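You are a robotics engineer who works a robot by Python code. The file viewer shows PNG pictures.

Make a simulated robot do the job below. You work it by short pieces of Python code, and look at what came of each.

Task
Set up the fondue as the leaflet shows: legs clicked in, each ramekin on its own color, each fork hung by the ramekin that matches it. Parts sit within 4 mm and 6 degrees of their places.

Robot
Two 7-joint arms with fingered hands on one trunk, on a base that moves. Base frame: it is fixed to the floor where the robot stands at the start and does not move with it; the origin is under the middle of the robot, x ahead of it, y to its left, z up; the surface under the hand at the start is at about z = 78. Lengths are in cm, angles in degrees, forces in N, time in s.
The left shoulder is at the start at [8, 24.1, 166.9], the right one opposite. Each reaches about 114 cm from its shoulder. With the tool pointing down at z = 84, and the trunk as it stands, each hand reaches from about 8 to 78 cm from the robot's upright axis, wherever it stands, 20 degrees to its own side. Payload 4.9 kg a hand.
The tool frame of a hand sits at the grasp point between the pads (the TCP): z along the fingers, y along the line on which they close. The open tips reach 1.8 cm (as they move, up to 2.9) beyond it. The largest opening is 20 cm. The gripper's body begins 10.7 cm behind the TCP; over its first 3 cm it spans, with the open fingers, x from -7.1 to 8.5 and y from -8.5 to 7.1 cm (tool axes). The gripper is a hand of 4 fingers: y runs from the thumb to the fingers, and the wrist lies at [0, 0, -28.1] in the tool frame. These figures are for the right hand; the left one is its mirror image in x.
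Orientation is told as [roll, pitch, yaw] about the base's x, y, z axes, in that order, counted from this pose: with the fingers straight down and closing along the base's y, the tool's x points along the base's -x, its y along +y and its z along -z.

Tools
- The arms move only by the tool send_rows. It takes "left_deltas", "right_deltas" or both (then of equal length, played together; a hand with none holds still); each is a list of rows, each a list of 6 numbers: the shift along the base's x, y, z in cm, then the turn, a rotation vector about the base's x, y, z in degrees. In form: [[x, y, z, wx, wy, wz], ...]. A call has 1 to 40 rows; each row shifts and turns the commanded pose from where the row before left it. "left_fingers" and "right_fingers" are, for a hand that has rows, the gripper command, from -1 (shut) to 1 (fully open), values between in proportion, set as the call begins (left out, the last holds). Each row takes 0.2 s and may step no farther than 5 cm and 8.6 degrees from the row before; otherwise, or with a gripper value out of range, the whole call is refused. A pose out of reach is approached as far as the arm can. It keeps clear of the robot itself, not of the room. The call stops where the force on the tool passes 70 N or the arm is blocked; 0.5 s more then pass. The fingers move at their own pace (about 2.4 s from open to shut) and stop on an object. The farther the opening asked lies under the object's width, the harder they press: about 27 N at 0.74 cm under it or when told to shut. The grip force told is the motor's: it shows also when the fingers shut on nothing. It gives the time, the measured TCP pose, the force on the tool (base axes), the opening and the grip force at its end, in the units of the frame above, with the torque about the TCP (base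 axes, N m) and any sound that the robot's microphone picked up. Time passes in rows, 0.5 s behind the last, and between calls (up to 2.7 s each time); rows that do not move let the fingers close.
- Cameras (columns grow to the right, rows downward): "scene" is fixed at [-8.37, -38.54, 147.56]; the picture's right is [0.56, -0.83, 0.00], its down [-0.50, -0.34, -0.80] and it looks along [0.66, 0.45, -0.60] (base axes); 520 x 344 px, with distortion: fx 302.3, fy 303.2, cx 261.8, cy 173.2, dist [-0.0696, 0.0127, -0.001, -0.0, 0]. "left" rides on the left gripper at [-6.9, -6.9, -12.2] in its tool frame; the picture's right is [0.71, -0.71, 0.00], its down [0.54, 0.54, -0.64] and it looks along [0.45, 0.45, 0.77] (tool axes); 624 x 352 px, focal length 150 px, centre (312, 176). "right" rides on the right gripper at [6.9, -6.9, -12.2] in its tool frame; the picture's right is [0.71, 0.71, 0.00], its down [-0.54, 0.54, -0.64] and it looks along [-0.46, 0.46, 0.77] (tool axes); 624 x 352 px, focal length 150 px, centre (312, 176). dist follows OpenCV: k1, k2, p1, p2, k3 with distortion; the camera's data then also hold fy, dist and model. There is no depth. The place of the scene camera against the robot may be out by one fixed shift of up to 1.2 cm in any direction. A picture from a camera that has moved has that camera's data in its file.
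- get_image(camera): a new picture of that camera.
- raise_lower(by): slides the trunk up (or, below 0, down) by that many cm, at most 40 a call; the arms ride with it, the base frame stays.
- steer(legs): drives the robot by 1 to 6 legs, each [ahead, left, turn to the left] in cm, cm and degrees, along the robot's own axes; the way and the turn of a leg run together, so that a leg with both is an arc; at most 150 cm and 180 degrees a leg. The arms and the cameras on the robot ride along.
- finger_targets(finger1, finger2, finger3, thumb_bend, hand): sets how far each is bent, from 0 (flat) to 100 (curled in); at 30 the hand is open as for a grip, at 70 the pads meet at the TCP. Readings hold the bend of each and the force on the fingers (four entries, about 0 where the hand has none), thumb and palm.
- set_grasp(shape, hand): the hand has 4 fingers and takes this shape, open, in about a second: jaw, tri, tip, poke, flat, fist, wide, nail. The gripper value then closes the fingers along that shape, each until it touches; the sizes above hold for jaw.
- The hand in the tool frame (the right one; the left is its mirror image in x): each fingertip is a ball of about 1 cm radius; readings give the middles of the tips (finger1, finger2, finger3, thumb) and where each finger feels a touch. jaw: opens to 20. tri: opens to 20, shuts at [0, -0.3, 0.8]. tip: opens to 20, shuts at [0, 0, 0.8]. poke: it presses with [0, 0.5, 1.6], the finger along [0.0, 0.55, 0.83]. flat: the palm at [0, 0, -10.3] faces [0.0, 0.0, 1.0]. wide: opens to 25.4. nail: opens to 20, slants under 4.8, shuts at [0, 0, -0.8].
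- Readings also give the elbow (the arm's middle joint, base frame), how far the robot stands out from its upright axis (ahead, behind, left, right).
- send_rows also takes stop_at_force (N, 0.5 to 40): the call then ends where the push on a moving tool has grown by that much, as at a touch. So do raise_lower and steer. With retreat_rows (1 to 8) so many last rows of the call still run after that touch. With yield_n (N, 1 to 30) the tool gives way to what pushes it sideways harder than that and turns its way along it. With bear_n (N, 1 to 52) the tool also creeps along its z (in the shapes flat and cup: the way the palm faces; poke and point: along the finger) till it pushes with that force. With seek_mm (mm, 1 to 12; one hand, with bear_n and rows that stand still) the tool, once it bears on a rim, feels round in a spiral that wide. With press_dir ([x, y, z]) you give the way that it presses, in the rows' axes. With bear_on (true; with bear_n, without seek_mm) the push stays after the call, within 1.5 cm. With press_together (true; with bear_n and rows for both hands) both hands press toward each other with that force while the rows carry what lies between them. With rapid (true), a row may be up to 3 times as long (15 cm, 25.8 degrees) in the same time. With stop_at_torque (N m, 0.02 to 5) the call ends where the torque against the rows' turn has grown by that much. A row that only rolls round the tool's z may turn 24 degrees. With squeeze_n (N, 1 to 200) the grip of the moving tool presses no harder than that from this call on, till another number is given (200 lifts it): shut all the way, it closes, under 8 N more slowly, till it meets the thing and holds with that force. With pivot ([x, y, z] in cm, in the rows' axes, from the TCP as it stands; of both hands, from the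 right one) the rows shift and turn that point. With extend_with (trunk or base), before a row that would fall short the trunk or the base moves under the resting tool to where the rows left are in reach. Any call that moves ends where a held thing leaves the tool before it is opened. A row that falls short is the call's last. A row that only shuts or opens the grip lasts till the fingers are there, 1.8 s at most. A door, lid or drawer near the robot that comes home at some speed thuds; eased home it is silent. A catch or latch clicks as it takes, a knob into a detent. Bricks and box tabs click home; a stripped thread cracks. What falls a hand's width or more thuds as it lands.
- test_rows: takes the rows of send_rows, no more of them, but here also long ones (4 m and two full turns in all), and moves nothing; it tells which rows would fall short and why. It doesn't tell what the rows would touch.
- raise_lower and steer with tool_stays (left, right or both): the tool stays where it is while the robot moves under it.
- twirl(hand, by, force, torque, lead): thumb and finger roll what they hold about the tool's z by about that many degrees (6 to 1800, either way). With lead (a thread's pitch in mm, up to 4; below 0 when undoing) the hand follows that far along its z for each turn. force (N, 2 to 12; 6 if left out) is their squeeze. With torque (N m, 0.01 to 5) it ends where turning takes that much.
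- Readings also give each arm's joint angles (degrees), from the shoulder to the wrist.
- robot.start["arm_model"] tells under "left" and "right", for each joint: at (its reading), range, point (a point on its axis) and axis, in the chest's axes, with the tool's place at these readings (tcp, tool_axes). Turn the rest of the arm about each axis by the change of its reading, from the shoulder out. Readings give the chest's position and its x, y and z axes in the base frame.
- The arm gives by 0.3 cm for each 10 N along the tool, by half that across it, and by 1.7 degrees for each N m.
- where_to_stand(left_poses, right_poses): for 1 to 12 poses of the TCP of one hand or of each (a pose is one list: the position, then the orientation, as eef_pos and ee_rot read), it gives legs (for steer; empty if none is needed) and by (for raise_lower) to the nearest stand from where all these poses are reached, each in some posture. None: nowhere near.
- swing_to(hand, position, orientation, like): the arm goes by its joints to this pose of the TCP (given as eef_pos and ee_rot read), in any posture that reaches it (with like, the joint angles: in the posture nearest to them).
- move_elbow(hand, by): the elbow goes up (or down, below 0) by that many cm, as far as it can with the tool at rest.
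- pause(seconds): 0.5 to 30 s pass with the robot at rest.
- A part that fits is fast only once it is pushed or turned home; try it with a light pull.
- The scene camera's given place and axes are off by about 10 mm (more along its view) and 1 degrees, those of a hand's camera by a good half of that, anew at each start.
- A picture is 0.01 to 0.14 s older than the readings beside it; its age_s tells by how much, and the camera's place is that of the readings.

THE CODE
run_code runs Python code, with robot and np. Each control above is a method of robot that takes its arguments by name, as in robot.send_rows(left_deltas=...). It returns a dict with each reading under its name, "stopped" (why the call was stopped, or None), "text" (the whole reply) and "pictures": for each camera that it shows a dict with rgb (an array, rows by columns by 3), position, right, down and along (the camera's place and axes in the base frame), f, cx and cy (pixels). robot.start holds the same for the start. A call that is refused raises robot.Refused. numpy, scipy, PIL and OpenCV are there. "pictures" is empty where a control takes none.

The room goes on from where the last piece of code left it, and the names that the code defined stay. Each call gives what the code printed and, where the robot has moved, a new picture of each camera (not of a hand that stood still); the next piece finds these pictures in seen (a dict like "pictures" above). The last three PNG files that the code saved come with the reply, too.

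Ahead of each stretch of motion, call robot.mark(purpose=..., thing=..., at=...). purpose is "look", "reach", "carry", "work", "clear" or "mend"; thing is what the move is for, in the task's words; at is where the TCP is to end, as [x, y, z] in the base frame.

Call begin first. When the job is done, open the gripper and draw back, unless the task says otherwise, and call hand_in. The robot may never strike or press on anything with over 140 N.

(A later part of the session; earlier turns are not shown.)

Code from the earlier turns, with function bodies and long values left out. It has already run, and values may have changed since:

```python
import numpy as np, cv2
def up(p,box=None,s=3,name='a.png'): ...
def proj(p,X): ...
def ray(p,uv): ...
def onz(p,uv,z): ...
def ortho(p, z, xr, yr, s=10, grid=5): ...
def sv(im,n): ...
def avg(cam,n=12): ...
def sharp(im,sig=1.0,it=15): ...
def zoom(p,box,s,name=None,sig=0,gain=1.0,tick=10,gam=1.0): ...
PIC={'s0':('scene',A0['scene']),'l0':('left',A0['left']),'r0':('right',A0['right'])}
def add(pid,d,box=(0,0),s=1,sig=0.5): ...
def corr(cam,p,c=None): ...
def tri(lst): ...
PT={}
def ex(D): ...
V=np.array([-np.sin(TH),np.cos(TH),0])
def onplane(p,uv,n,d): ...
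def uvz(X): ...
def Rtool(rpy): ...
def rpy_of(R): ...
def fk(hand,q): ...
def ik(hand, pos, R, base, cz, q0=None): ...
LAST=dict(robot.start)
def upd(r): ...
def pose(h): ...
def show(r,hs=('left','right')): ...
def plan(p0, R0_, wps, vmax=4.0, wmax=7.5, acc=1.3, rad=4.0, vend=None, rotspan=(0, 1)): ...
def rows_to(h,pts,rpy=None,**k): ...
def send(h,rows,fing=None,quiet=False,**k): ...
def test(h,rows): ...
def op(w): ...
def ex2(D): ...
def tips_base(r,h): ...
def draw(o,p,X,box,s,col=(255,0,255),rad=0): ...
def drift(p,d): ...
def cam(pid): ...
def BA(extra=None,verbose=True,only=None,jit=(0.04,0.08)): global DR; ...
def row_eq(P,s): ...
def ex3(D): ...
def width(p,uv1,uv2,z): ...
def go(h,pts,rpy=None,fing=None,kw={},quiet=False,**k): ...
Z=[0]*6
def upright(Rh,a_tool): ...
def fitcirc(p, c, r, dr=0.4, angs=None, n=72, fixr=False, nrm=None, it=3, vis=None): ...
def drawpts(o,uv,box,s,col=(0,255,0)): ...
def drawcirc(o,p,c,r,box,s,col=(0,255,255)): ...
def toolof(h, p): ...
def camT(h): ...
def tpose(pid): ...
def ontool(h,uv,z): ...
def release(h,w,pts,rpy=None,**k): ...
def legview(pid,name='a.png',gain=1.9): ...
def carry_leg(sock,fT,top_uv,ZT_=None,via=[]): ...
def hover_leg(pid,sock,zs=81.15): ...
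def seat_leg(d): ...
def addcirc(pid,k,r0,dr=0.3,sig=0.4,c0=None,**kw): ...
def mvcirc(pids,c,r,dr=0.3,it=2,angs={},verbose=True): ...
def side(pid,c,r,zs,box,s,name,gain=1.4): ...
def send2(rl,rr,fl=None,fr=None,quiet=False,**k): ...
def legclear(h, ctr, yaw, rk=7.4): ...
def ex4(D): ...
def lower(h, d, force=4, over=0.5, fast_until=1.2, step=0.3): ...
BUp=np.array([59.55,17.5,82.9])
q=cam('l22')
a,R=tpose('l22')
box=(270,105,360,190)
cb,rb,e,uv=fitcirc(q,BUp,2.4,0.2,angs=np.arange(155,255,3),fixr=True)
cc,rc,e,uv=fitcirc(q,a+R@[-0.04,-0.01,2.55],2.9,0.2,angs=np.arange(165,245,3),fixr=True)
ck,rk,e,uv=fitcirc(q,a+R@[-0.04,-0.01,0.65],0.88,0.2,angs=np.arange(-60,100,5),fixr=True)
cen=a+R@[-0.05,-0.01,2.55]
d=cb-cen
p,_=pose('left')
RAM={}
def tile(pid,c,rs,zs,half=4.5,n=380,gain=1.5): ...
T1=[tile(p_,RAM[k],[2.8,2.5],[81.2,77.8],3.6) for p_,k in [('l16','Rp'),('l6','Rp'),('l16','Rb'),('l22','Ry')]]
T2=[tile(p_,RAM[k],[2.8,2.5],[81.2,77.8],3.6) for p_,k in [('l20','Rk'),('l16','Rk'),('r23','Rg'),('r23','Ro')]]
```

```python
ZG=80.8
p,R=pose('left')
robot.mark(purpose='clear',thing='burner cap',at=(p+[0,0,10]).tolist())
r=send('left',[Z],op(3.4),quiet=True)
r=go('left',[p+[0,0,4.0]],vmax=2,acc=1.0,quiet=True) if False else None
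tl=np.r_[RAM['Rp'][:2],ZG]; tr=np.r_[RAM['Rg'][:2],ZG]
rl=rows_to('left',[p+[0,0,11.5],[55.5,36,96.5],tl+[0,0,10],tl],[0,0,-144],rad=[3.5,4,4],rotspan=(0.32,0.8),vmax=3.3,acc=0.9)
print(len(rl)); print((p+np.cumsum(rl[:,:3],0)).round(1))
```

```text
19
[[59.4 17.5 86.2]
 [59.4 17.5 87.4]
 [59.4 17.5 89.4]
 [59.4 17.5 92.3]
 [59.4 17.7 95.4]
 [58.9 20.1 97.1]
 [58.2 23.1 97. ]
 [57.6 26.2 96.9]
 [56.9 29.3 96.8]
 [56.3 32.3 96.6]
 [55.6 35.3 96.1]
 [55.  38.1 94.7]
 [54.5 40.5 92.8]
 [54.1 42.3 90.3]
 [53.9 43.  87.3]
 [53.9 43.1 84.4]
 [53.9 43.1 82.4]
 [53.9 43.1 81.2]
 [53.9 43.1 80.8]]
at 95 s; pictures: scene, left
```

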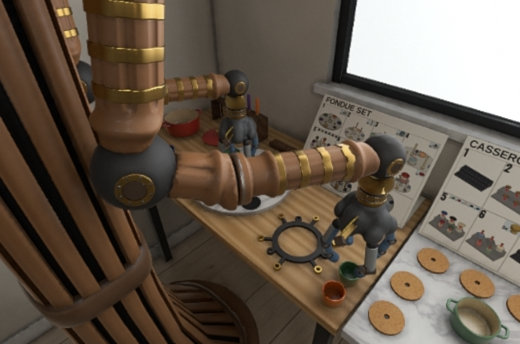

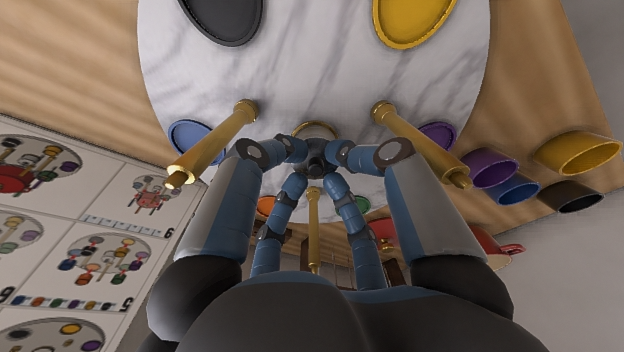

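```python
rr=rows_to('right',[tr],[0,0,-53],vmax=1.6,acc=0.5); rr=np.r_[np.zeros((len(rl)-len(rr),6)),rr]
robot.mark(purpose='reach',thing='purple ramekin (left hand), green ramekin (right hand)',at=tl.tolist())
r=send2(rl,rr,fl=op(8.2),fr=op(8.2))
ok=all(max(r[h+'_finger forces'])<1 for h in('left','right'))
if ok:
    r=send2([Z],[Z],fl=-1,fr=-1,squeeze_n=12)
def inhand(h,pid,r0=2.48,zt=None):
    q=cam(pid); a,R=tpose(pid); t=np.array(LAST[h+'_fingertips']); g=np.array([(t[0,0]+t[2,0])/2,(t[1,1]+t[3,1])/2,ZG-81.2 if zt is None else zt])
    c,rr_,e,uv=fitcirc(q,a+R@g,r0,0.22); cT=(c-a)@R; print(h,'tips',g.round(2),'camera',cT.round(2),round(rr_,2),round(e,3)); return cT,uv
PIC['l25']=('left',avg('left',6)); PIC['r25']=('right',avg('right',6))
box=(255,115,370,215); os_=[]; HOLD={}
for h,pid in(('left','l25'),('right','r25')):
    HOLD[h],uv=inhand(h,pid); o=zoom(cam(pid),box,6.5,None,0,1.5); drawpts(o,uv,box,6.5); os_.append(o)
sv(np.hstack(os_),'a.png')
```

```text
t 99.1 stopped: None
left [54.08, 43.09, 80.79] [0.1, 0.0, -143.9] F [0.4, -0.3, -0.1] T [0.02, 0.01, -0.04] w 8.08 g 0.2
   bend [54.0, 54.0, 54.0, 54.0] ff [0.0, 0.0, 0.1, 0.1, 0.0, 0.0] tips [[-5.0, 0.01, 0.78], [0.04, 5.06, 0.83], [5.14, 0.03, 0.79], [-0.01, -5.15, 0.8]] q [7.2, -19.8, 7.7, 94.9, 2.7, -75.2, -60.4] el [15.29, 38.42, 123.35]
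right [42.72, -30.88, 80.92] [0.0, 0.0, -53.1] F [0.2, -0.5, 0.8] T [0.0, -0.03, 0.0] w 8.03 g 0.2
   bend [54.0, 54.0, 54.0, 54.0] ff [0.0, 0.0, 0.0, 0.0, 0.0, 0.0] tips [[5.05, -0.01, 0.94], [0.05, 5.12, 0.78], [-5.12, 0.04, 0.8], [0.0, -5.08, 0.95]] q [15.0, -16.0, 12.4, 92.0, 3.4, -76.3, -73.3] el [11.39, -7.26, 122.72]
  > left joints allow a turn about the tool's z of: [190.0, -40.0]
  > right joints allow a turn about the tool's z of: [260.0, -180.0]
t 100.9 stopped: None
left [54.07, 43.11, 80.75] [0.1, 0.0, -143.9] F [0.7, 0.0, 0.2] T [-0.02, -0.01, -0.01] w 5.14 g 12.2
   bend [60.0, 61.0, 60.0, 59.0] ff [10.7, 10.3, 10.9, 0.0, 10.1, 0.1] tips [[-3.5, -0.02, 0.78], [-0.03, 3.26, 0.8], [3.39, -0.1, 0.8], [0.03, -3.51, 0.8]] q [7.2, -19.8, 7.7, 94.9, 2.8, -75.2, -60.5] el [15.29, 38.42, 123.35]
right [42.74, -30.87, 80.9] [0.0, 0.0, -53.1] F [-0.5, -0.4, 0.4] T [0.01, 0.04, -0.01] w 5.0 g 12.3
   bend [60.0, 59.0, 60.0, 60.0] ff [11.2, 10.6, 10.5, 0.0, 10.7, 0.0] tips [[3.49, -0.03, 0.76], [0.0, 3.7, 0.83], [-3.53, -0.05, 0.82], [0.02, -3.36, 0.81]] q [15.0, -16.0, 12.4, 92.0, 3.4, -76.3, -73.3] el [11.39, -7.26, 122.72]
  > left_mean force: [0.03, -0.11, 0.17]
  > left_touch: [[-2.85, 0.08, 0.83], [0.17, 2.59, 0.78], [2.62, -0.12, 0.86], [-0.09, -2.72, 0.76]]
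  > right_mean force: [-0.09, 0.02, 0.11]
  > right_touch: [[2.83, -0.04, 0.8], [0.16, 3.01, 0.82], [-2.8, 0.14, 0.76], [-0.12, -2.63, 0.81]]
  > left joints allow a turn about the tool's z of: [190.0, -40.0]
  > right joints allow a turn about the tool's z of: [260.0, -180.0]
left tips [-0.05 -0.12 -0.4 ] camera [ 0.15 -0.05 -0.4 ] 2.49 0.021
right tips [-0.02  0.17 -0.4 ] camera [-0.    0.18 -0.4 ] 2.43 0.032
at 101 s; pictures: scene, right, left, a.png
```

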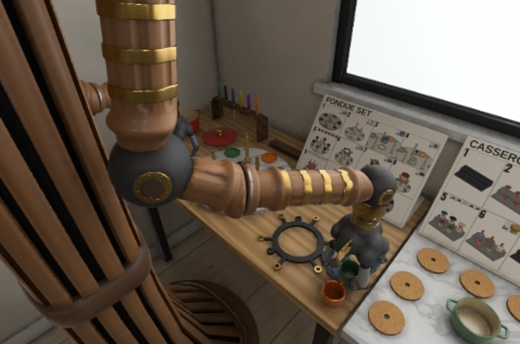

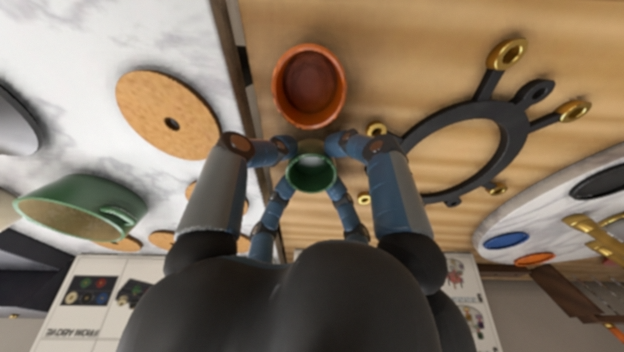

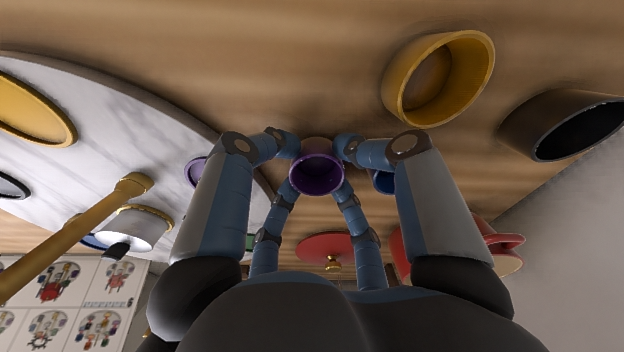

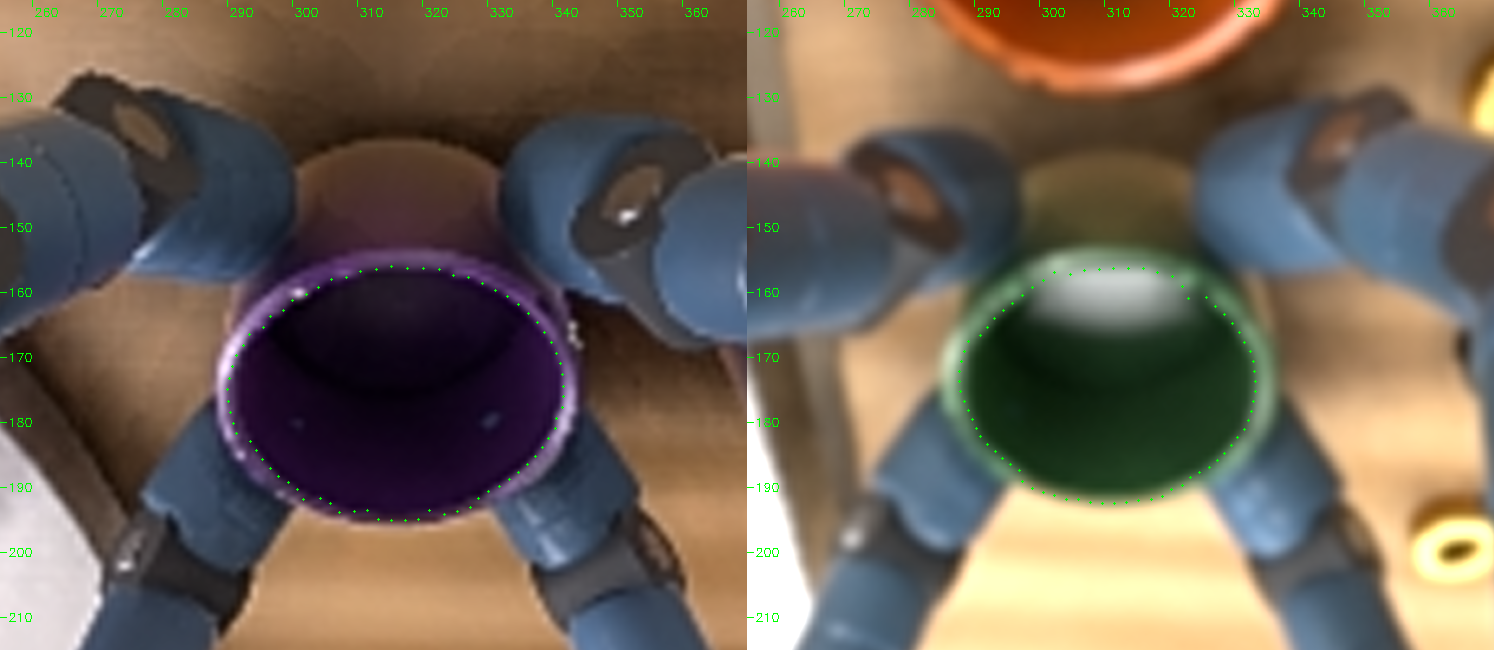

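```python
def tipc(h):
    t=np.array(LAST[h+'_fingertips']); return np.array([(t[0,0]+t[2,0])/2,(t[1,1]+t[3,1])/2,0])
NP=[26]
def snap(h,n=6):
    pid=h[0]+str(NP[0]); NP[0]+=1; PIC[pid]=(h,avg(h,n)); return pid
def disc_meas(h,D,name='a.png'):
    pid=snap(h); q=cam(pid); a,R=tpose(pid); box=(255,95,370,210); o=zoom(q,box,8,None,0,1.3)
    an=np.degrees(np.arctan2(*(q['position']-a)[[1,0]]))
    c,_,e,uv=fitcirc(q,np.r_[PT[D][:2],79.55],3.33,0.33,angs=an+np.arange(-70,71,4),fixr=True); drawpts(o,uv,box,8)
    pc,_,e2,uv2=fitcirc(q,np.r_[59.61,17.5,79.4],18.9,0.5,n=180,fixr=True)
    cT,uv=inhand(h,pid,zt=-0.5); drawpts(o,uv,box,8)
    g=(tipc(h)+cT*[1,1,0])/2; ram=a+R@(g+[0,0,2.5])
    print('disc fit - model',(c-PT[D])[:2].round(2),round(e,3),' platter fit - model',(pc[:2]-[59.61,17.5]).round(2),round(e2,3),' ramekin - model',(ram-PT[D])[:2].round(2))
    drawcirc(o,q,np.r_[PT[D][:2],79.55],3.33,box,8); sv(o,name)
    return c,pc,ram
def carry_ram(h,D,yaw,via,thing,rotspan=(0.15,0.85),rad=3.5):
    p,R=pose(h); Rn=Rtool([0,0,yaw]); tg=np.r_[PT[D][:2],84.3]-Rn@tipc(h)
    robot.mark(purpose='carry',thing=thing,at=(tg-[0,0,1.8]).tolist())
    return rows_to(h,via(p,tg)+[tg],Rn,vmax=3.5,acc=0.9,rad=rad,rotspan=rotspan)
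rows=carry_ram('left','Dp',-144,lambda p,t:[p+[0,0,5],t+[0,0,1.6]],'purple ramekin',rad=[3,3])
r=send('left',rows); c,pc,ram=disc_meas('left','Dp')
```

```text
t 103.2 stopped: None
left [54.2, 31.64, 84.23] [0.3, -0.2, -144.4] F [-0.6, -0.4, 0.2] T [-0.02, 0.04, -0.01] w 5.14 g 11.7
   bend [60.0, 61.0, 61.0, 59.0] ff [11.1, 10.8, 11.6, 0.0, 10.4, 0.0] tips [[-3.5, -0.02, 0.78], [-0.03, 3.26, 0.8], [3.39, -0.1, 0.8], [-0.07, -3.65, 0.81]] q [3.9, -20.5, -4.4, 100.6, -1.1, -80.1, -45.4] el [14.77, 38.19, 123.62]
  > left_touch: [[-2.77, 0.11, 0.79], [0.12, 2.59, 0.8], [2.64, -0.24, 0.76], [-0.07, -2.79, 0.77]]
  > right_touch: [[2.79, 0.01, 0.82], [0.16, 3.05, 0.75], [-2.72, 0.19, 0.85], [-0.03, -2.58, 0.76]]
  > left joints allow a turn about the tool's z of: [190.0, -40.0]
left tips [-0.05 -0.2  -0.5 ] camera [ 0.05 -0.11 -0.5 ] 2.48 0.03
disc fit - model [0.02 0.09] 0.022  platter fit - model [0.04 0.11] 0.115  ramekin - model [-0.    0.09]
at 103 s; pictures: scene, left, a.png
```

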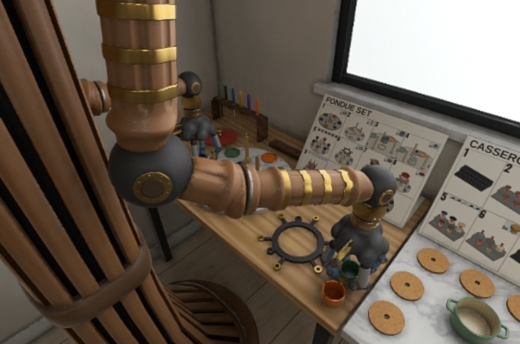

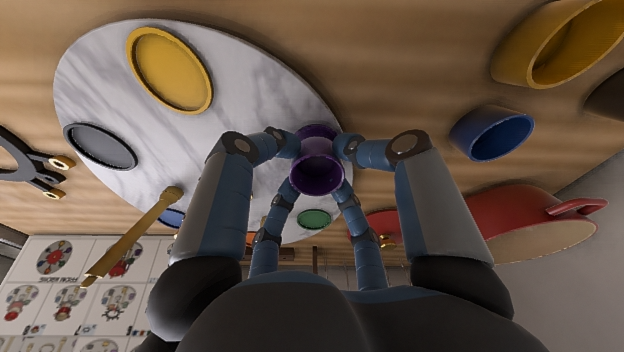

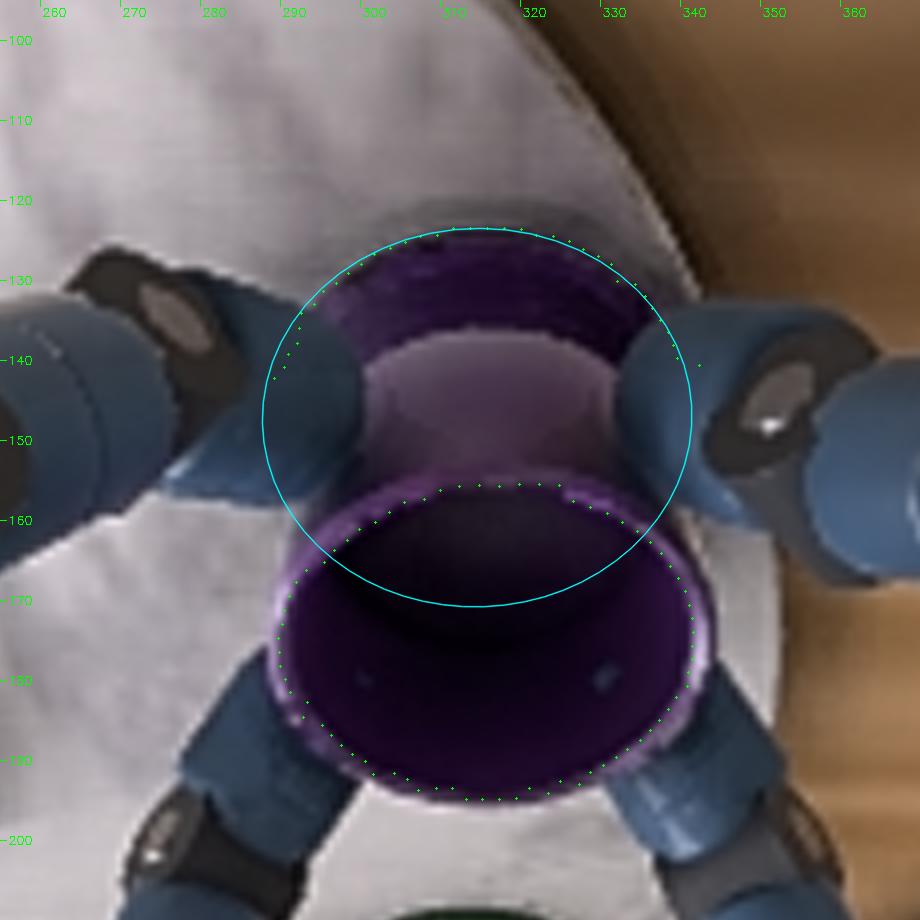

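```python
def setdown(h,dxy,z,force=4,over=0.6,step=0.4):
    p,_=pose(h); tot=p[2]-z+over; n=int(np.ceil(tot/step)); wx=np.zeros(n); wx[:2]=.5
    return send(h,np.c_[wx*dxy[0],wx*dxy[1],np.full(n,-tot/n),np.zeros((n,3))],stop_at_force=force)
r=setdown('left',(c-ram)[:2],82.45)
pid=snap('left'); zoom(cam(pid),(255,95,370,210),8,'a.png',0,1.3)
```

```text
t 104.9 stopped: stopped in row 6 (left hand): the force on the tool changed by as much as was asked; the commanded pose now lies on the row's line, as far along as the tool got
left [54.29, 31.62, 82.46] [0.3, -0.2, -144.4] F [-0.9, 0.6, -0.2] T [0.0, 0.02, 0.0] w 5.15 g 12.2
   bend [60.0, 61.0, 61.0, 59.0] ff [11.7, 10.8, 12.1, 0.0, 11.7, 0.1] tips [[-3.67, -0.03, 0.79], [-0.11, 3.31, 0.81], [3.28, -0.01, 0.84], [-0.07, -3.65, 0.81]] q [3.8, -19.8, -4.3, 97.6, -1.0, -77.8, -45.3] el [15.39, 38.36, 123.42]
  > left_touch: [[-2.94, 0.02, 0.78], [-0.01, 2.63, 0.77], [2.59, -0.07, 0.81], [-0.18, -2.92, 0.76]]
  > right_touch: [[2.67, 0.16, 0.76], [0.14, 2.93, 0.77], [-2.85, 0.09, 0.81], [-0.03, -2.65, 0.8]]
  > left joints allow a turn about the tool's z of: [190.0, -50.0]
  > stopped in row 6 (left hand): the force on the tool changed by as much as was asked; the commanded pose now lies on the row's line, as far along as the tool got
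at 105 s; pictures: scene, left, a.png
```

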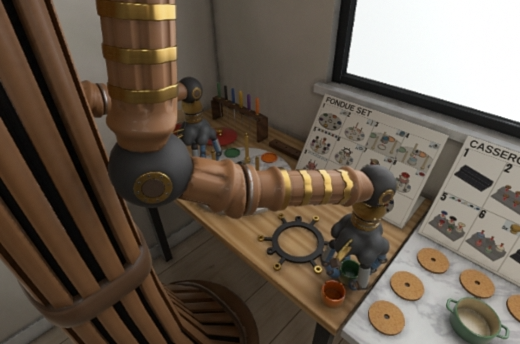

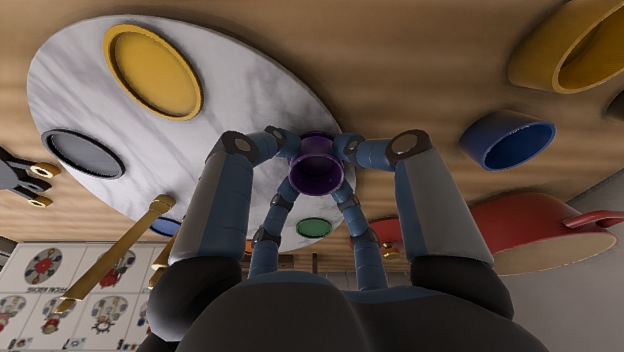

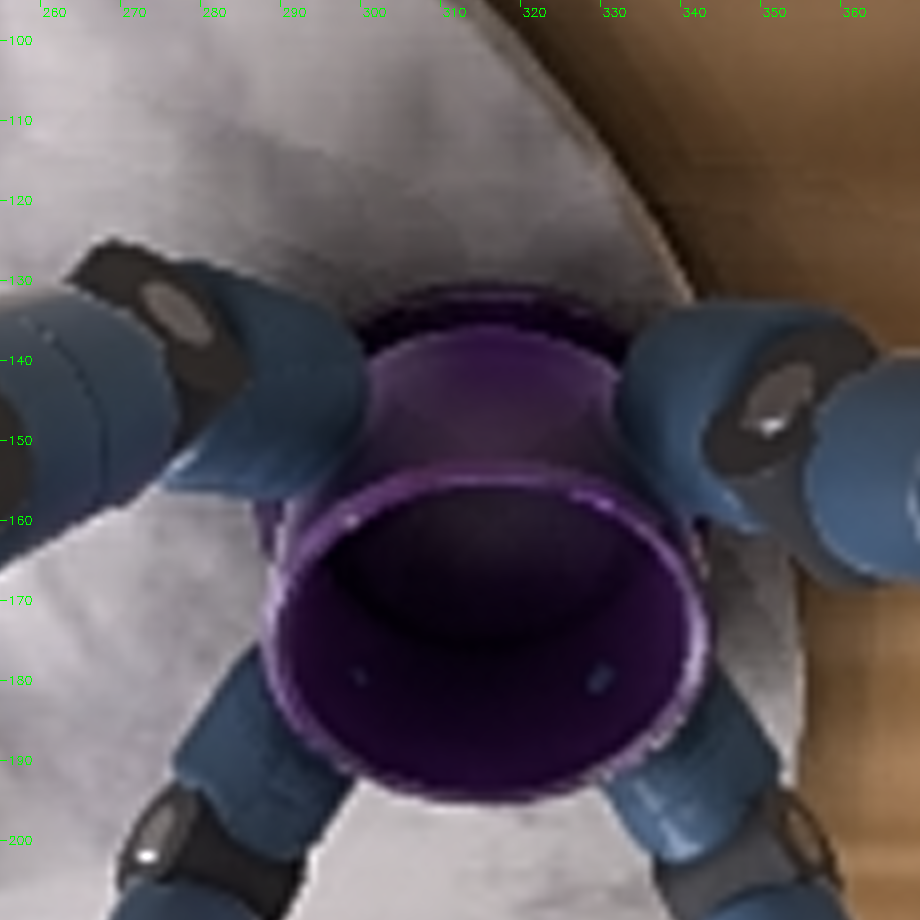

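```python
p,R=pose('left')
robot.mark(purpose='clear',thing='purple ramekin',at=(p+[0,0,5]).tolist())
r=send('left',[Z],op(8.2),quiet=True)
tl=np.r_[RAM['Rb'][:2],ZG]
rl=rows_to('left',[p+[0,0,6.5],tl+[0,0,8],tl],[0,0,-144],rad=[3.2,4],vmax=2.8,acc=0.8)
rr=carry_ram('right','Dg',-54,lambda p,t:[p+[0,0,6],[53,-5,98],t+[0,0,14.5]],'green ramekin',rad=[4,8,4])
test('right',rr)
r=send2(rl,rr); c,pc,ram=disc_meas('right','Dg')
```

```text
29 right hand would fall short: row 23, 24, 25, 26, 27, 28, 29 (row 23: the arm would meet the other arm; short by 2.7 cm and 0.0 degrees; another posture of the arm reaches the last pose; with extend_with the robot looks for a place from which the rows are in reach)
right fingertips at the last pose, as now bent (base frame): [[66.9, 31.9, 83.4], [71.9, 31.3, 83.4], [71.0, 26.3, 83.4], [66.3, 27.2, 83.4]]
t 113.2 stopped: None
left [55.18, 51.33, 80.8] [0.0, 0.1, -144.0] F [0.3, -0.5, 0.4] T [0.0, 0.0, -0.01] w 8.1 g 0.1
   bend [54.0, 54.0, 54.0, 54.0] ff [0.0, 0.0, 0.1, 0.0, 0.0, 0.0] tips [[-4.93, -0.05, 0.79], [0.01, 4.99, 0.8], [5.11, -0.11, 0.81], [0.03, -4.95, 0.77]] q [7.1, -16.5, 18.3, 92.0, 5.2, -76.0, -71.2] el [17.67, 39.24, 122.84]
right [68.99, 29.09, 84.24] [-0.3, -0.1, -53.7] F [0.2, -0.8, -1.2] T [0.01, -0.02, -0.03] w 4.9 g 11.7
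   bend [60.0, 60.0, 60.0, 61.0] ff [11.6, 10.9, 11.2, 0.0, 10.0, 0.1] tips [[3.35, -0.03, 0.74], [-0.06, 3.72, 0.64], [-3.53, -0.05, 0.82], [0.02, -3.36, 0.81]] q [-30.8, 31.5, -36.9, 42.5, 19.5, -69.8, 11.7] el [42.43, 2.06, 130.44]
  > right_touch: [[2.71, 0.11, 0.8], [0.09, 2.99, 0.75], [-2.85, 0.1, 0.75], [-0.1, -2.54, 0.84]]
  > left joints allow a turn about the tool's z of: [180.0, -260.0]
  > right joints allow a turn about the tool's z of: [170.0, -190.0]
right tips [-0.09  0.18 -0.5 ] camera [-0.03  0.1  -0.5 ] 2.45 0.024
disc fit - model [0.24 0.09] 0.036  platter fit - model [0.15 0.01] 0.114  ramekin - model [ 0.17 -0.16]
at 113 s; pictures: scene, right, left, a.png
```

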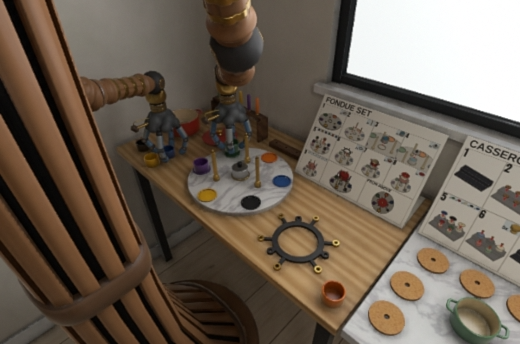

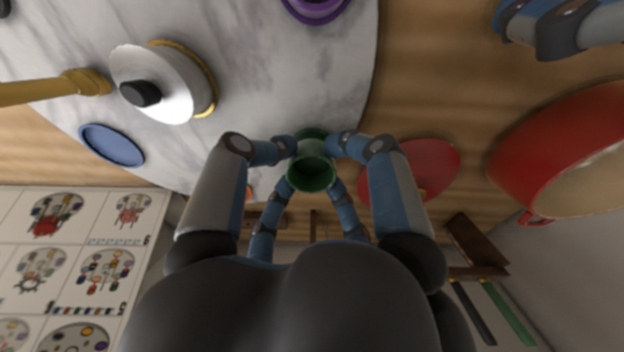

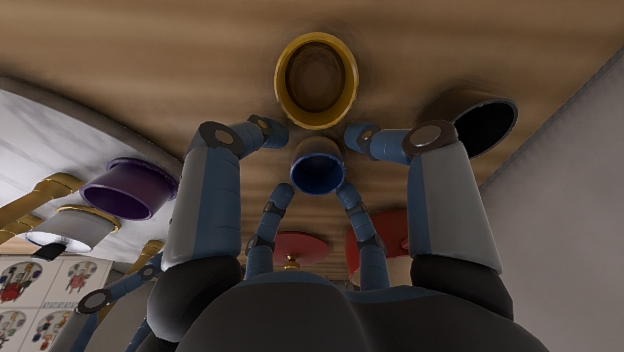

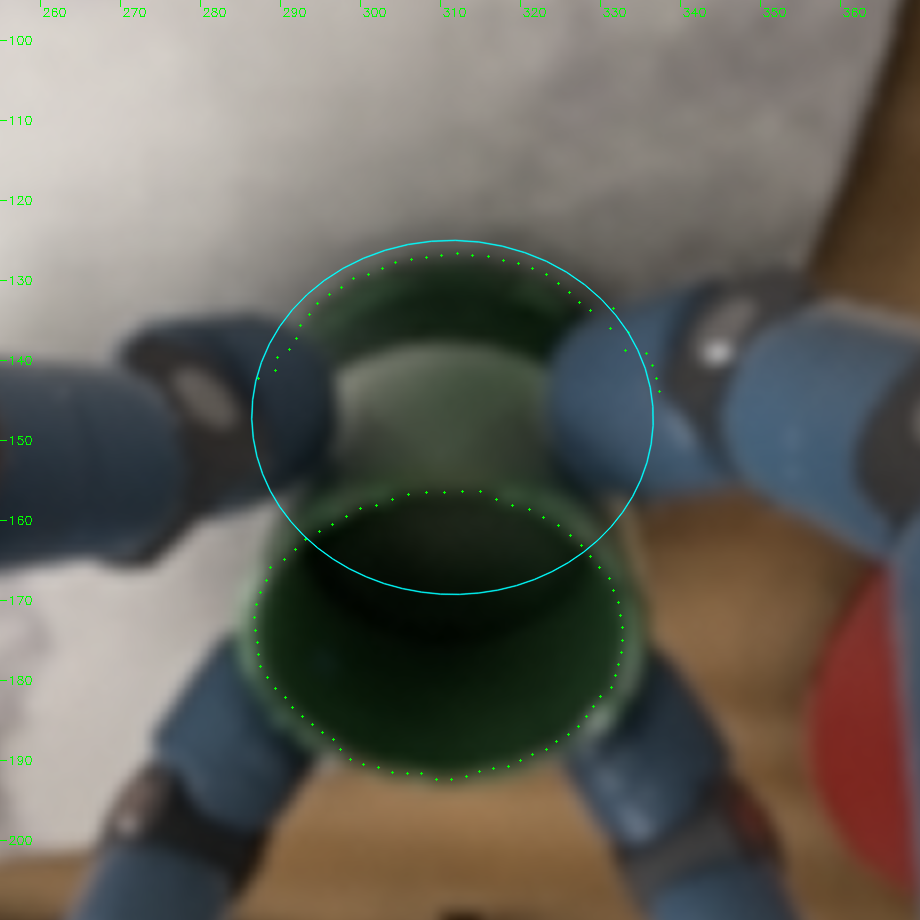

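```python
r=setdown('right',[0.05,0.21],82.58)
pid=snap('right'); zoom(cam(pid),(255,95,370,210),6,'a.png',0,1.5)
```

```text
t 114.9 stopped: stopped in row 6 (right hand): the force on the tool changed by as much as was asked; the commanded pose now lies on the row's line, as far along as the tool got
right [69.16, 29.38, 82.74] [-0.4, -0.1, -53.7] F [-0.1, -0.9, -0.2] T [-0.02, -0.02, 0.02] w 4.93 g 12.2
   bend [60.0, 60.0, 60.0, 61.0] ff [12.1, 10.6, 11.7, 0.1, 10.2, 0.1] tips [[3.35, -0.03, 0.74], [0.03, 3.59, 0.77], [-3.47, -0.08, 0.82], [0.02, -3.36, 0.81]] q [-33.4, 33.6, -36.3, 36.2, 20.9, -65.9, 11.1] el [43.46, 3.79, 131.46]
  > right_touch: [[2.72, 0.02, 0.78], [0.05, 2.91, 0.72], [-2.84, 0.09, 0.75], [-0.1, -2.66, 0.78]]
  > right joints allow a turn about the tool's z of: [170.0, -190.0]
  > stopped in row 6 (right hand): the force on the tool changed by as much as was asked; the commanded pose now lies on the row's line, as far along as the tool got
at 115 s; pictures: scene, right, a.png
```

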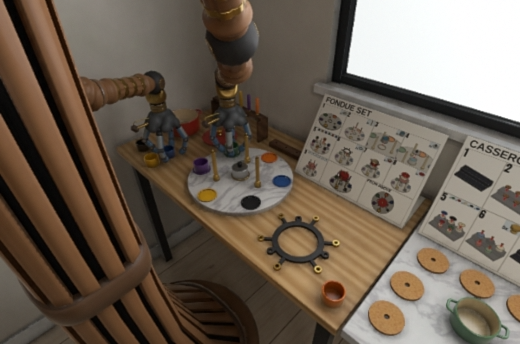

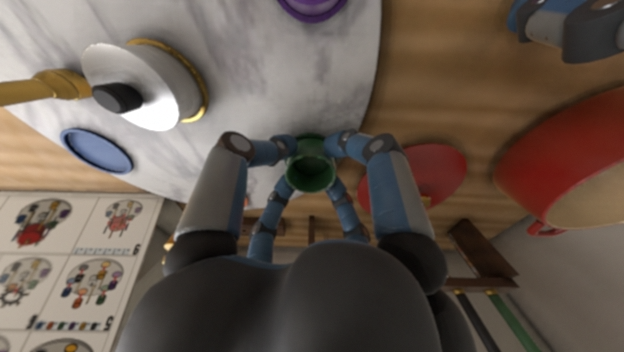

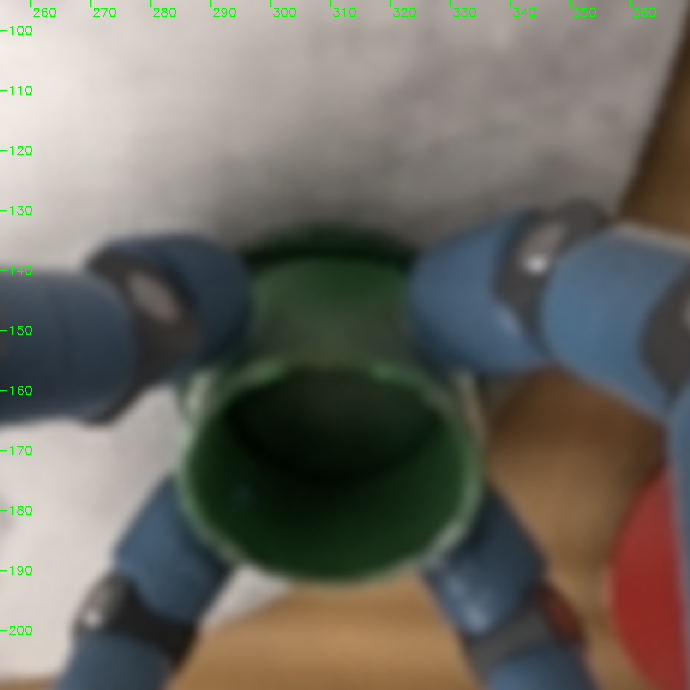

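```python
def test2(rl,rr):
    n=max(len(rl),len(rr)); pad=lambda r:np.r_[np.asarray(r,float),np.zeros((n-len(r),6))]
    dl=pose('left')[0]+np.cumsum(pad(rl)[:,:3],0); dr=pose('right')[0]+np.cumsum(pad(rr)[:,:3],0)
    t=robot.test_rows(left_deltas=pad(rl).round(4).tolist(),right_deltas=pad(rr).round(4).tolist())['text']
    print(n,'min gap',np.linalg.norm(dl-dr,axis=1).min().round(1),t.split('\n')[0]); return 'every row is in reach' in t
p,R=pose('right')
robot.mark(purpose='clear',thing='green ramekin',at=(p+[0,0,13]).tolist())
r=send2([Z],[Z],fl=-1,fr=op(8.2))
pid=snap('right'); zoom(cam(pid),(255,95,370,210),6,'b.png',0,1.5)
tr=np.r_[RAM['Ro'][:2],ZG]
rr=rows_to('right',[p+[0,0,14.5],[49,-5,96.5],tr+[0,0,10],tr],[0,0,-40],rad=[4,8,4.5],rotspan=(0.25,0.85),vmax=3.9,acc=1.0)
rl=carry_ram('left','Db',-100,lambda p,t:[p+[0,0,6],[58,36,98.2],t+[0,0,14]],'blue ramekin',rad=[4,6,4],rotspan=(0.2,0.75))
rl=np.r_[np.zeros((5,6)),rl]
if test2(rl,rr):
    r=send2(rl,rr); c,pc,ram=disc_meas('left','Db')
```

```text
t 116.6 stopped: None
left [55.18, 51.34, 80.78] [0.0, 0.1, -144.0] F [0.1, -0.2, 0.1] T [0.0, -0.03, -0.03] w 4.88 g 11.5
   bend [60.0, 60.0, 60.0, 60.0] ff [8.8, 7.4, 8.8, 0.1, 8.2, 0.0] tips [[-3.36, -0.03, 0.91], [0.02, 3.39, 0.74], [3.45, 0.09, 0.91], [-0.02, -3.47, 0.75]] q [7.1, -16.5, 18.3, 91.9, 5.2, -76.0, -71.2] el [17.67, 39.24, 122.84]
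right [69.05, 29.45, 82.78] [-0.3, -0.1, -53.7] F [-0.4, 0.7, -0.3] T [0.0, -0.01, -0.03] w 8.23 g 0.2
   bend [54.0, 54.0, 54.0, 53.0] ff [0.0, 0.1, 0.0, 0.0, 0.1, 0.1] tips [[4.97, 0.01, 0.87], [0.07, 5.1, 0.86], [-5.13, 0.06, 0.74], [-0.06, -5.11, 0.81]] q [-33.6, 33.7, -36.2, 35.9, 21.0, -65.7, 11.2] el [43.36, 3.75, 131.43]
  > left_mean force: [0.06, -0.02, 0.31]
  > left_touch: [[-2.73, -0.03, 0.85], [0.06, 2.63, 0.83], [2.77, 0.11, 0.88], [0.01, -2.72, 0.78]]
  > right_mean force: [-0.25, -0.87, 0.32]
  > left joints allow a turn about the tool's z of: [180.0, -260.0]
  > right joints allow a turn about the tool's z of: [170.0, -190.0]
29 min gap 26.0 every row is in reach
t 123.5 stopped: None
left [64.99, 3.42, 84.22] [0.0, 0.1, -100.2] F [0.4, -0.2, -0.4] T [0.01, 0.0, -0.01] w 4.88 g 12.4
   bend [60.0, 61.0, 60.0, 60.0] ff [12.5, 10.1, 12.2, 0.1, 12.2, 0.0] tips [[-3.3, 0.02, 0.77], [0.02, 3.26, 0.81], [3.39, 0.0, 0.96], [-0.02, -3.47, 0.75]] q [-10.9, 10.4, -27.7, 71.0, 4.7, -80.2, 35.9] el [36.74, 31.85, 123.48]
right [35.08, -29.88, 80.82] [0.2, 0.0, -40.5] F [-0.4, 0.0, 0.2] T [0.01, -0.02, 0.01] w 8.24 g 0.1
   bend [54.0, 54.0, 54.0, 53.0] ff [0.1, 0.0, 0.0, 0.0, 0.0, 0.0] tips [[5.06, -0.09, 0.79], [0.07, 5.1, 0.86], [-5.13, 0.06, 0.74], [-0.06, -5.11, 0.81]] q [5.5, -25.5, 19.7, 97.2, 8.8, -73.0, -84.1] el [3.73, -7.37, 124.64]
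  > left_touch: [[-2.63, 0.0, 0.76], [-0.01, 2.63, 0.89], [2.72, -0.06, 0.76], [-0.04, -2.87, 0.84]]
  > left joints allow a turn about the tool's z of: [260.0, -140.0]
  > right joints allow a turn about the tool's z of: [20.0, -190.0]
left tips [ 0.05 -0.11 -0.5 ] camera [ 0.05 -0.13 -0.5 ] 2.47 0.019
disc fit - model [-0.03 -0.14] 0.02  platter fit - model [-0.16 -0.2 ] 0.108  ramekin - model [ 0.03 -0.08]
at 124 s; pictures: scene, right, left, b.png, a.png
```

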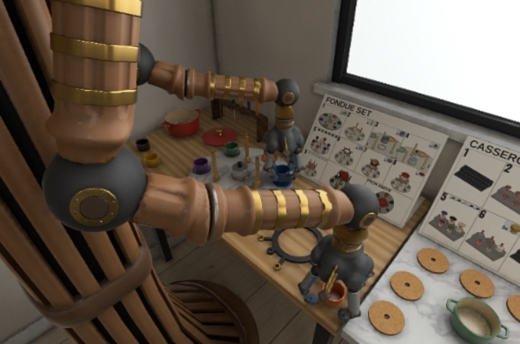

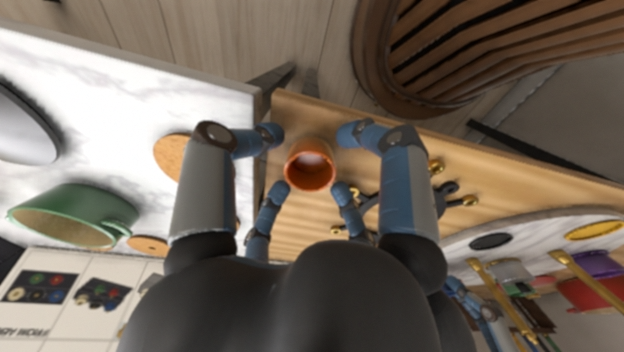

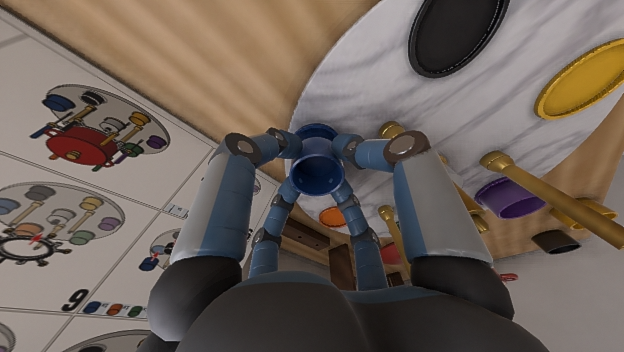

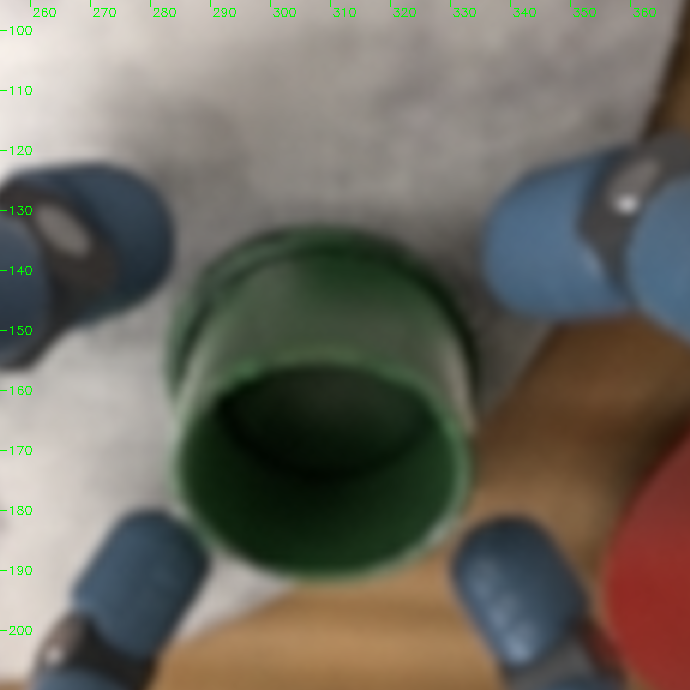

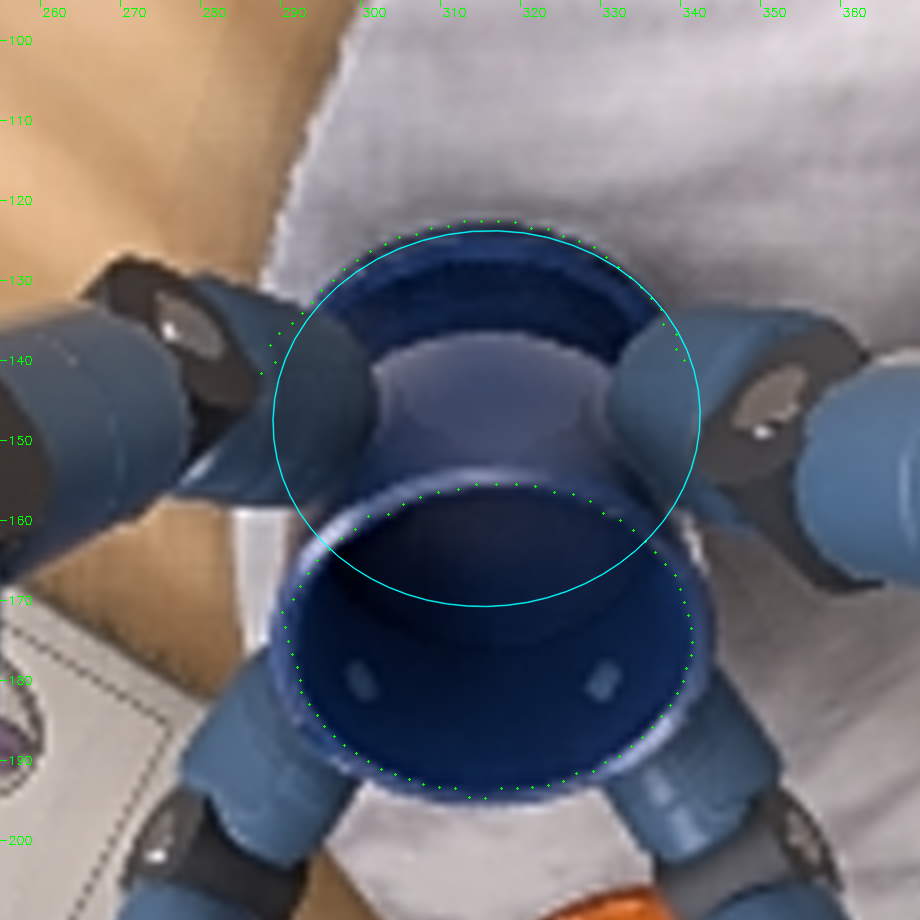

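```python
pidL='l%d'%(NP[0]-1)
r=setdown('left',(c-ram)[:2],82.46)
pid=snap('left'); zoom(cam(pid),(255,95,370,210),6,'a.png',0,1.5)
# leaflet, rectified
nl=np.cross(V,PT['leafT']-PT['leafL']); nl/=np.linalg.norm(nl); eu=np.cross(nl,V); eu*=np.sign(eu[2])
def leaf(pid,a0,a1,b0,b1,s=60,gain=1.6):
    q=cam(pid); aa,bb=np.meshgrid(np.arange(a0,a1,1/s),np.arange(b1,b0,-1/s)); W=PT['leafL']-aa[...,None]*V+bb[...,None]*eu
    uv=proj(q,W).astype(np.float32); return np.clip(cv2.remap(q['f32'],uv[...,0],uv[...,1],cv2.INTER_CUBIC)*gain,0,255).astype(np.uint8)
sv(leaf(pidL,8,26,0,17,60),'b.png')
```

```text
t 125.3 stopped: stopped in row 6 (left hand): the force on the tool changed by as much as was asked; the commanded pose now lies on the row's line, as far along as the tool got
left [64.96, 3.23, 82.52] [-0.1, 0.1, -100.2] F [-1.6, 0.2, 0.7] T [0.0, 0.04, 0.01] w 4.96 g 12.2
   bend [60.0, 61.0, 60.0, 60.0] ff [12.9, 10.5, 12.8, 0.0, 13.3, 0.0] tips [[-3.39, -0.1, 0.84], [-0.07, 3.36, 0.63], [3.42, 0.01, 0.86], [-0.02, -3.47, 0.75]] q [-11.6, 11.1, -27.8, 67.6, 5.2, -77.5, 36.2] el [37.42, 31.77, 123.49]
  > left_touch: [[-2.72, -0.11, 0.77], [-0.04, 2.51, 0.72], [2.7, 0.04, 0.84], [-0.01, -2.85, 0.83]]
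  > left joints allow a turn about the tool's z of: [260.0, -140.0]
  > stopped in row 6 (left hand): the force on the tool changed by as much as was asked; the commanded pose now lies on the row's line, as far along as the tool got
at 125 s; pictures: scene, left, a.png, b.png
```

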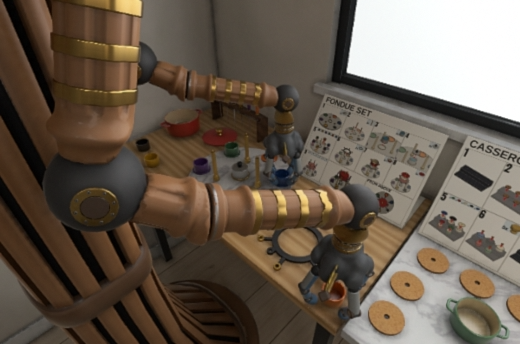

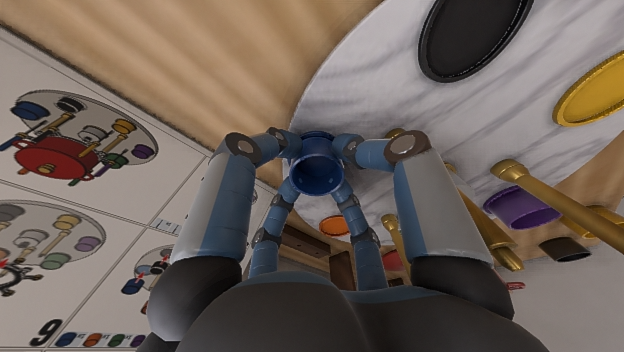

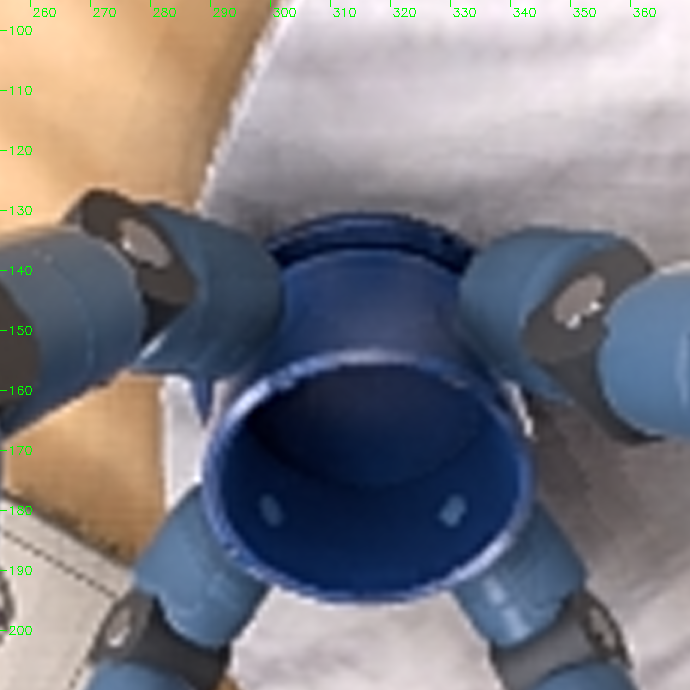

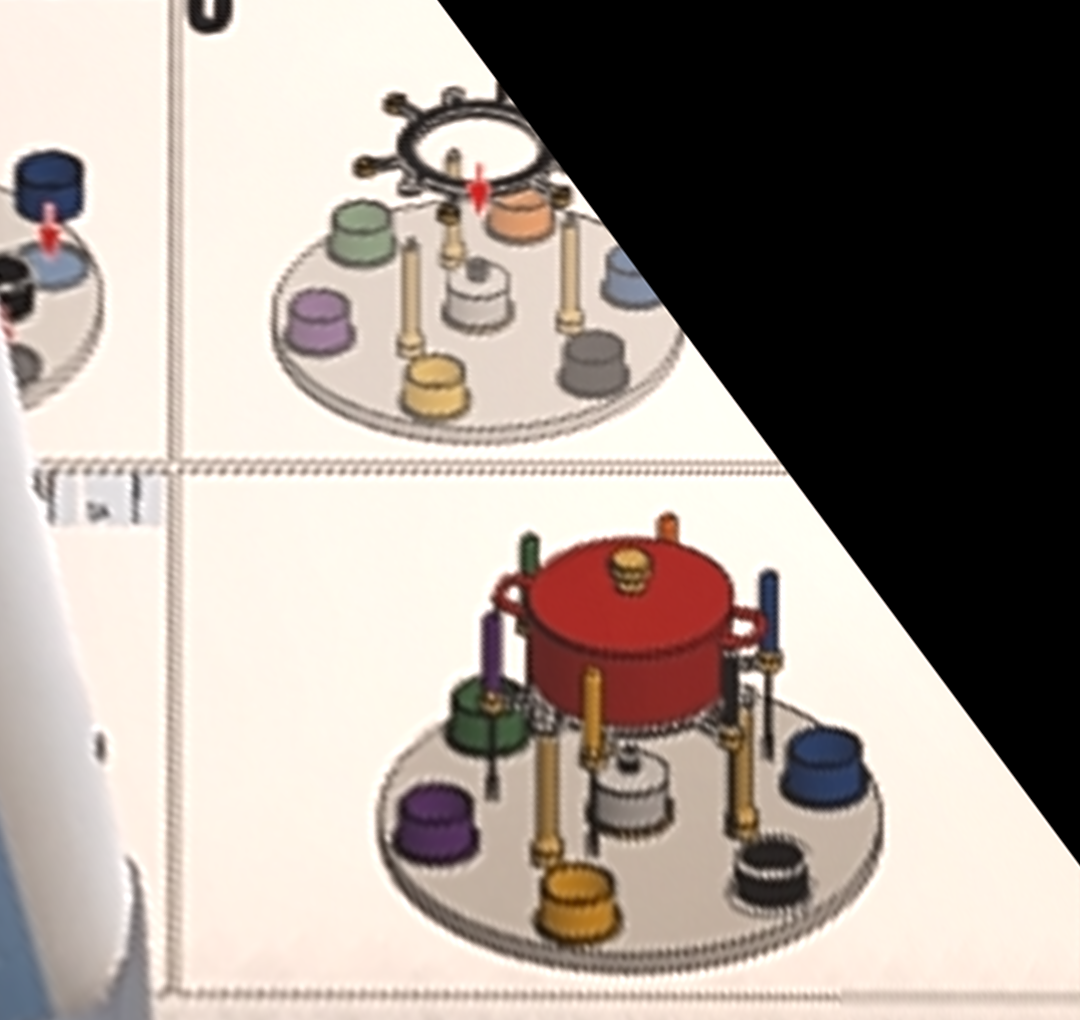

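```python
p,R=pose('left')
robot.mark(purpose='clear',thing='blue ramekin',at=(p+[0,0,13]).tolist())
r=send2([Z],[Z],fl=op(8.2),fr=-1)
tl=np.r_[RAM['Ry'][:2],ZG]
rl=rows_to('left',[p+[0,0,14.5],[53,34,96.5],tl+[0,0,10],tl],[0,0,-114],rad=[4,6,4.5],rotspan=(0.25,0.85),vmax=3.9,acc=1.0)
rr=carry_ram('right','Do',-8,lambda p,t:[p+[0,0,6],[55,-9,98],t+[0,0,14]],'orange ramekin',rad=[4,8,4],rotspan=(0.15,0.75))
rr=np.r_[np.zeros((2,6)),rr]
if test2(rl,rr):
    r=send2(rl,rr); c,pc,ram=disc_meas('right','Do')
```

```text
t 127.0 stopped: None
left [64.95, 3.24, 82.5] [0.0, 0.1, -100.2] F [-1.0, -0.2, -0.2] T [0.01, -0.02, 0.03] w 8.12 g 0.0
   bend [54.0, 54.0, 54.0, 54.0] ff [0.0, 0.1, 0.0, 0.0, 0.0, 0.0] tips [[-5.13, -0.02, 0.89], [-0.01, 5.09, 0.79], [5.13, 0.03, 0.84], [0.0, -5.0, 0.79]] q [-11.6, 11.1, -27.8, 67.6, 5.1, -77.5, 36.2] el [37.42, 31.77, 123.49]
right [35.08, -29.88, 80.8] [0.2, 0.0, -40.5] F [-0.4, 0.8, 0.1] T [0.01, 0.0, -0.01] w 5.01 g 11.8
   bend [60.0, 59.0, 60.0, 60.0] ff [4.7, 4.1, 4.5, 0.1, 4.3, 0.1] tips [[3.55, -0.02, 0.85], [-0.01, 3.6, 0.8], [-3.49, 0.01, 0.83], [0.04, -3.3, 0.83]] q [5.5, -25.5, 19.7, 97.1, 8.8, -73.0, -84.1] el [3.73, -7.37, 124.64]
  > left_mean force: [-0.09, 0.05, 0.3]
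  > right_mean force: [-0.18, -0.13, 0.25]
  > right_touch: [[2.74, 0.03, 0.81], [0.15, 2.96, 0.85], [-2.75, 0.17, 0.79], [-0.13, -2.6, 0.81]]
  > left joints allow a turn about the tool's z of: [260.0, -140.0]
  > right joints allow a turn about the tool's z of: [20.0, -190.0]
29 min gap 40.9 every row is in reach
t 134.1 stopped: None
left [47.63, 52.4, 80.89] [0.0, -0.3, -113.5] F [0.2, -0.4, -0.1] T [-0.03, 0.02, -0.01] w 8.11 g 0.1
   bend [54.0, 54.0, 54.0, 54.0] ff [0.0, 0.0, 0.1, 0.1, 0.1, 0.1] tips [[-5.13, -0.02, 0.89], [-0.01, 5.09, 0.79], [5.13, 0.03, 0.84], [0.0, -5.0, 0.79]] q [3.2, -25.6, 21.3, 97.1, 9.6, -73.4, -40.2] el [11.17, 40.66, 124.88]
right [74.58, 14.97, 84.22] [-0.1, -0.2, -8.1] F [-0.1, -1.0, -1.2] T [-0.04, -0.02, 0.0] w 4.86 g 12.8
   bend [60.0, 60.0, 60.0, 61.0] ff [11.0, 9.6, 11.2, 0.1, 11.9, 0.1] tips [[3.39, 0.02, 0.76], [-0.01, 3.6, 0.8], [-3.4, 0.04, 0.83], [0.07, -3.12, 0.76]] q [-23.6, 24.1, -17.1, 50.8, 7.0, -73.8, -53.1] el [40.11, -3.37, 127.61]
  > right_touch: [[2.63, 0.06, 0.86], [0.12, 2.84, 0.77], [-2.66, 0.0, 0.79], [-0.14, -2.66, 0.84]]
  > left joints allow a turn about the tool's z of: [230.0, -30.0]
  > right joints allow a turn about the tool's z of: [240.0, -130.0]
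right tips [-0.    0.24 -0.5 ] camera [ 0.05  0.09 -0.5 ] 2.44 0.015
disc fit - model [ 0.13 -0.07] 0.043  platter fit - model [0.12 0.05] 0.045  ramekin - model [ 0.2  -0.07]
at 134 s; pictures: scene, right, left, a.png
```

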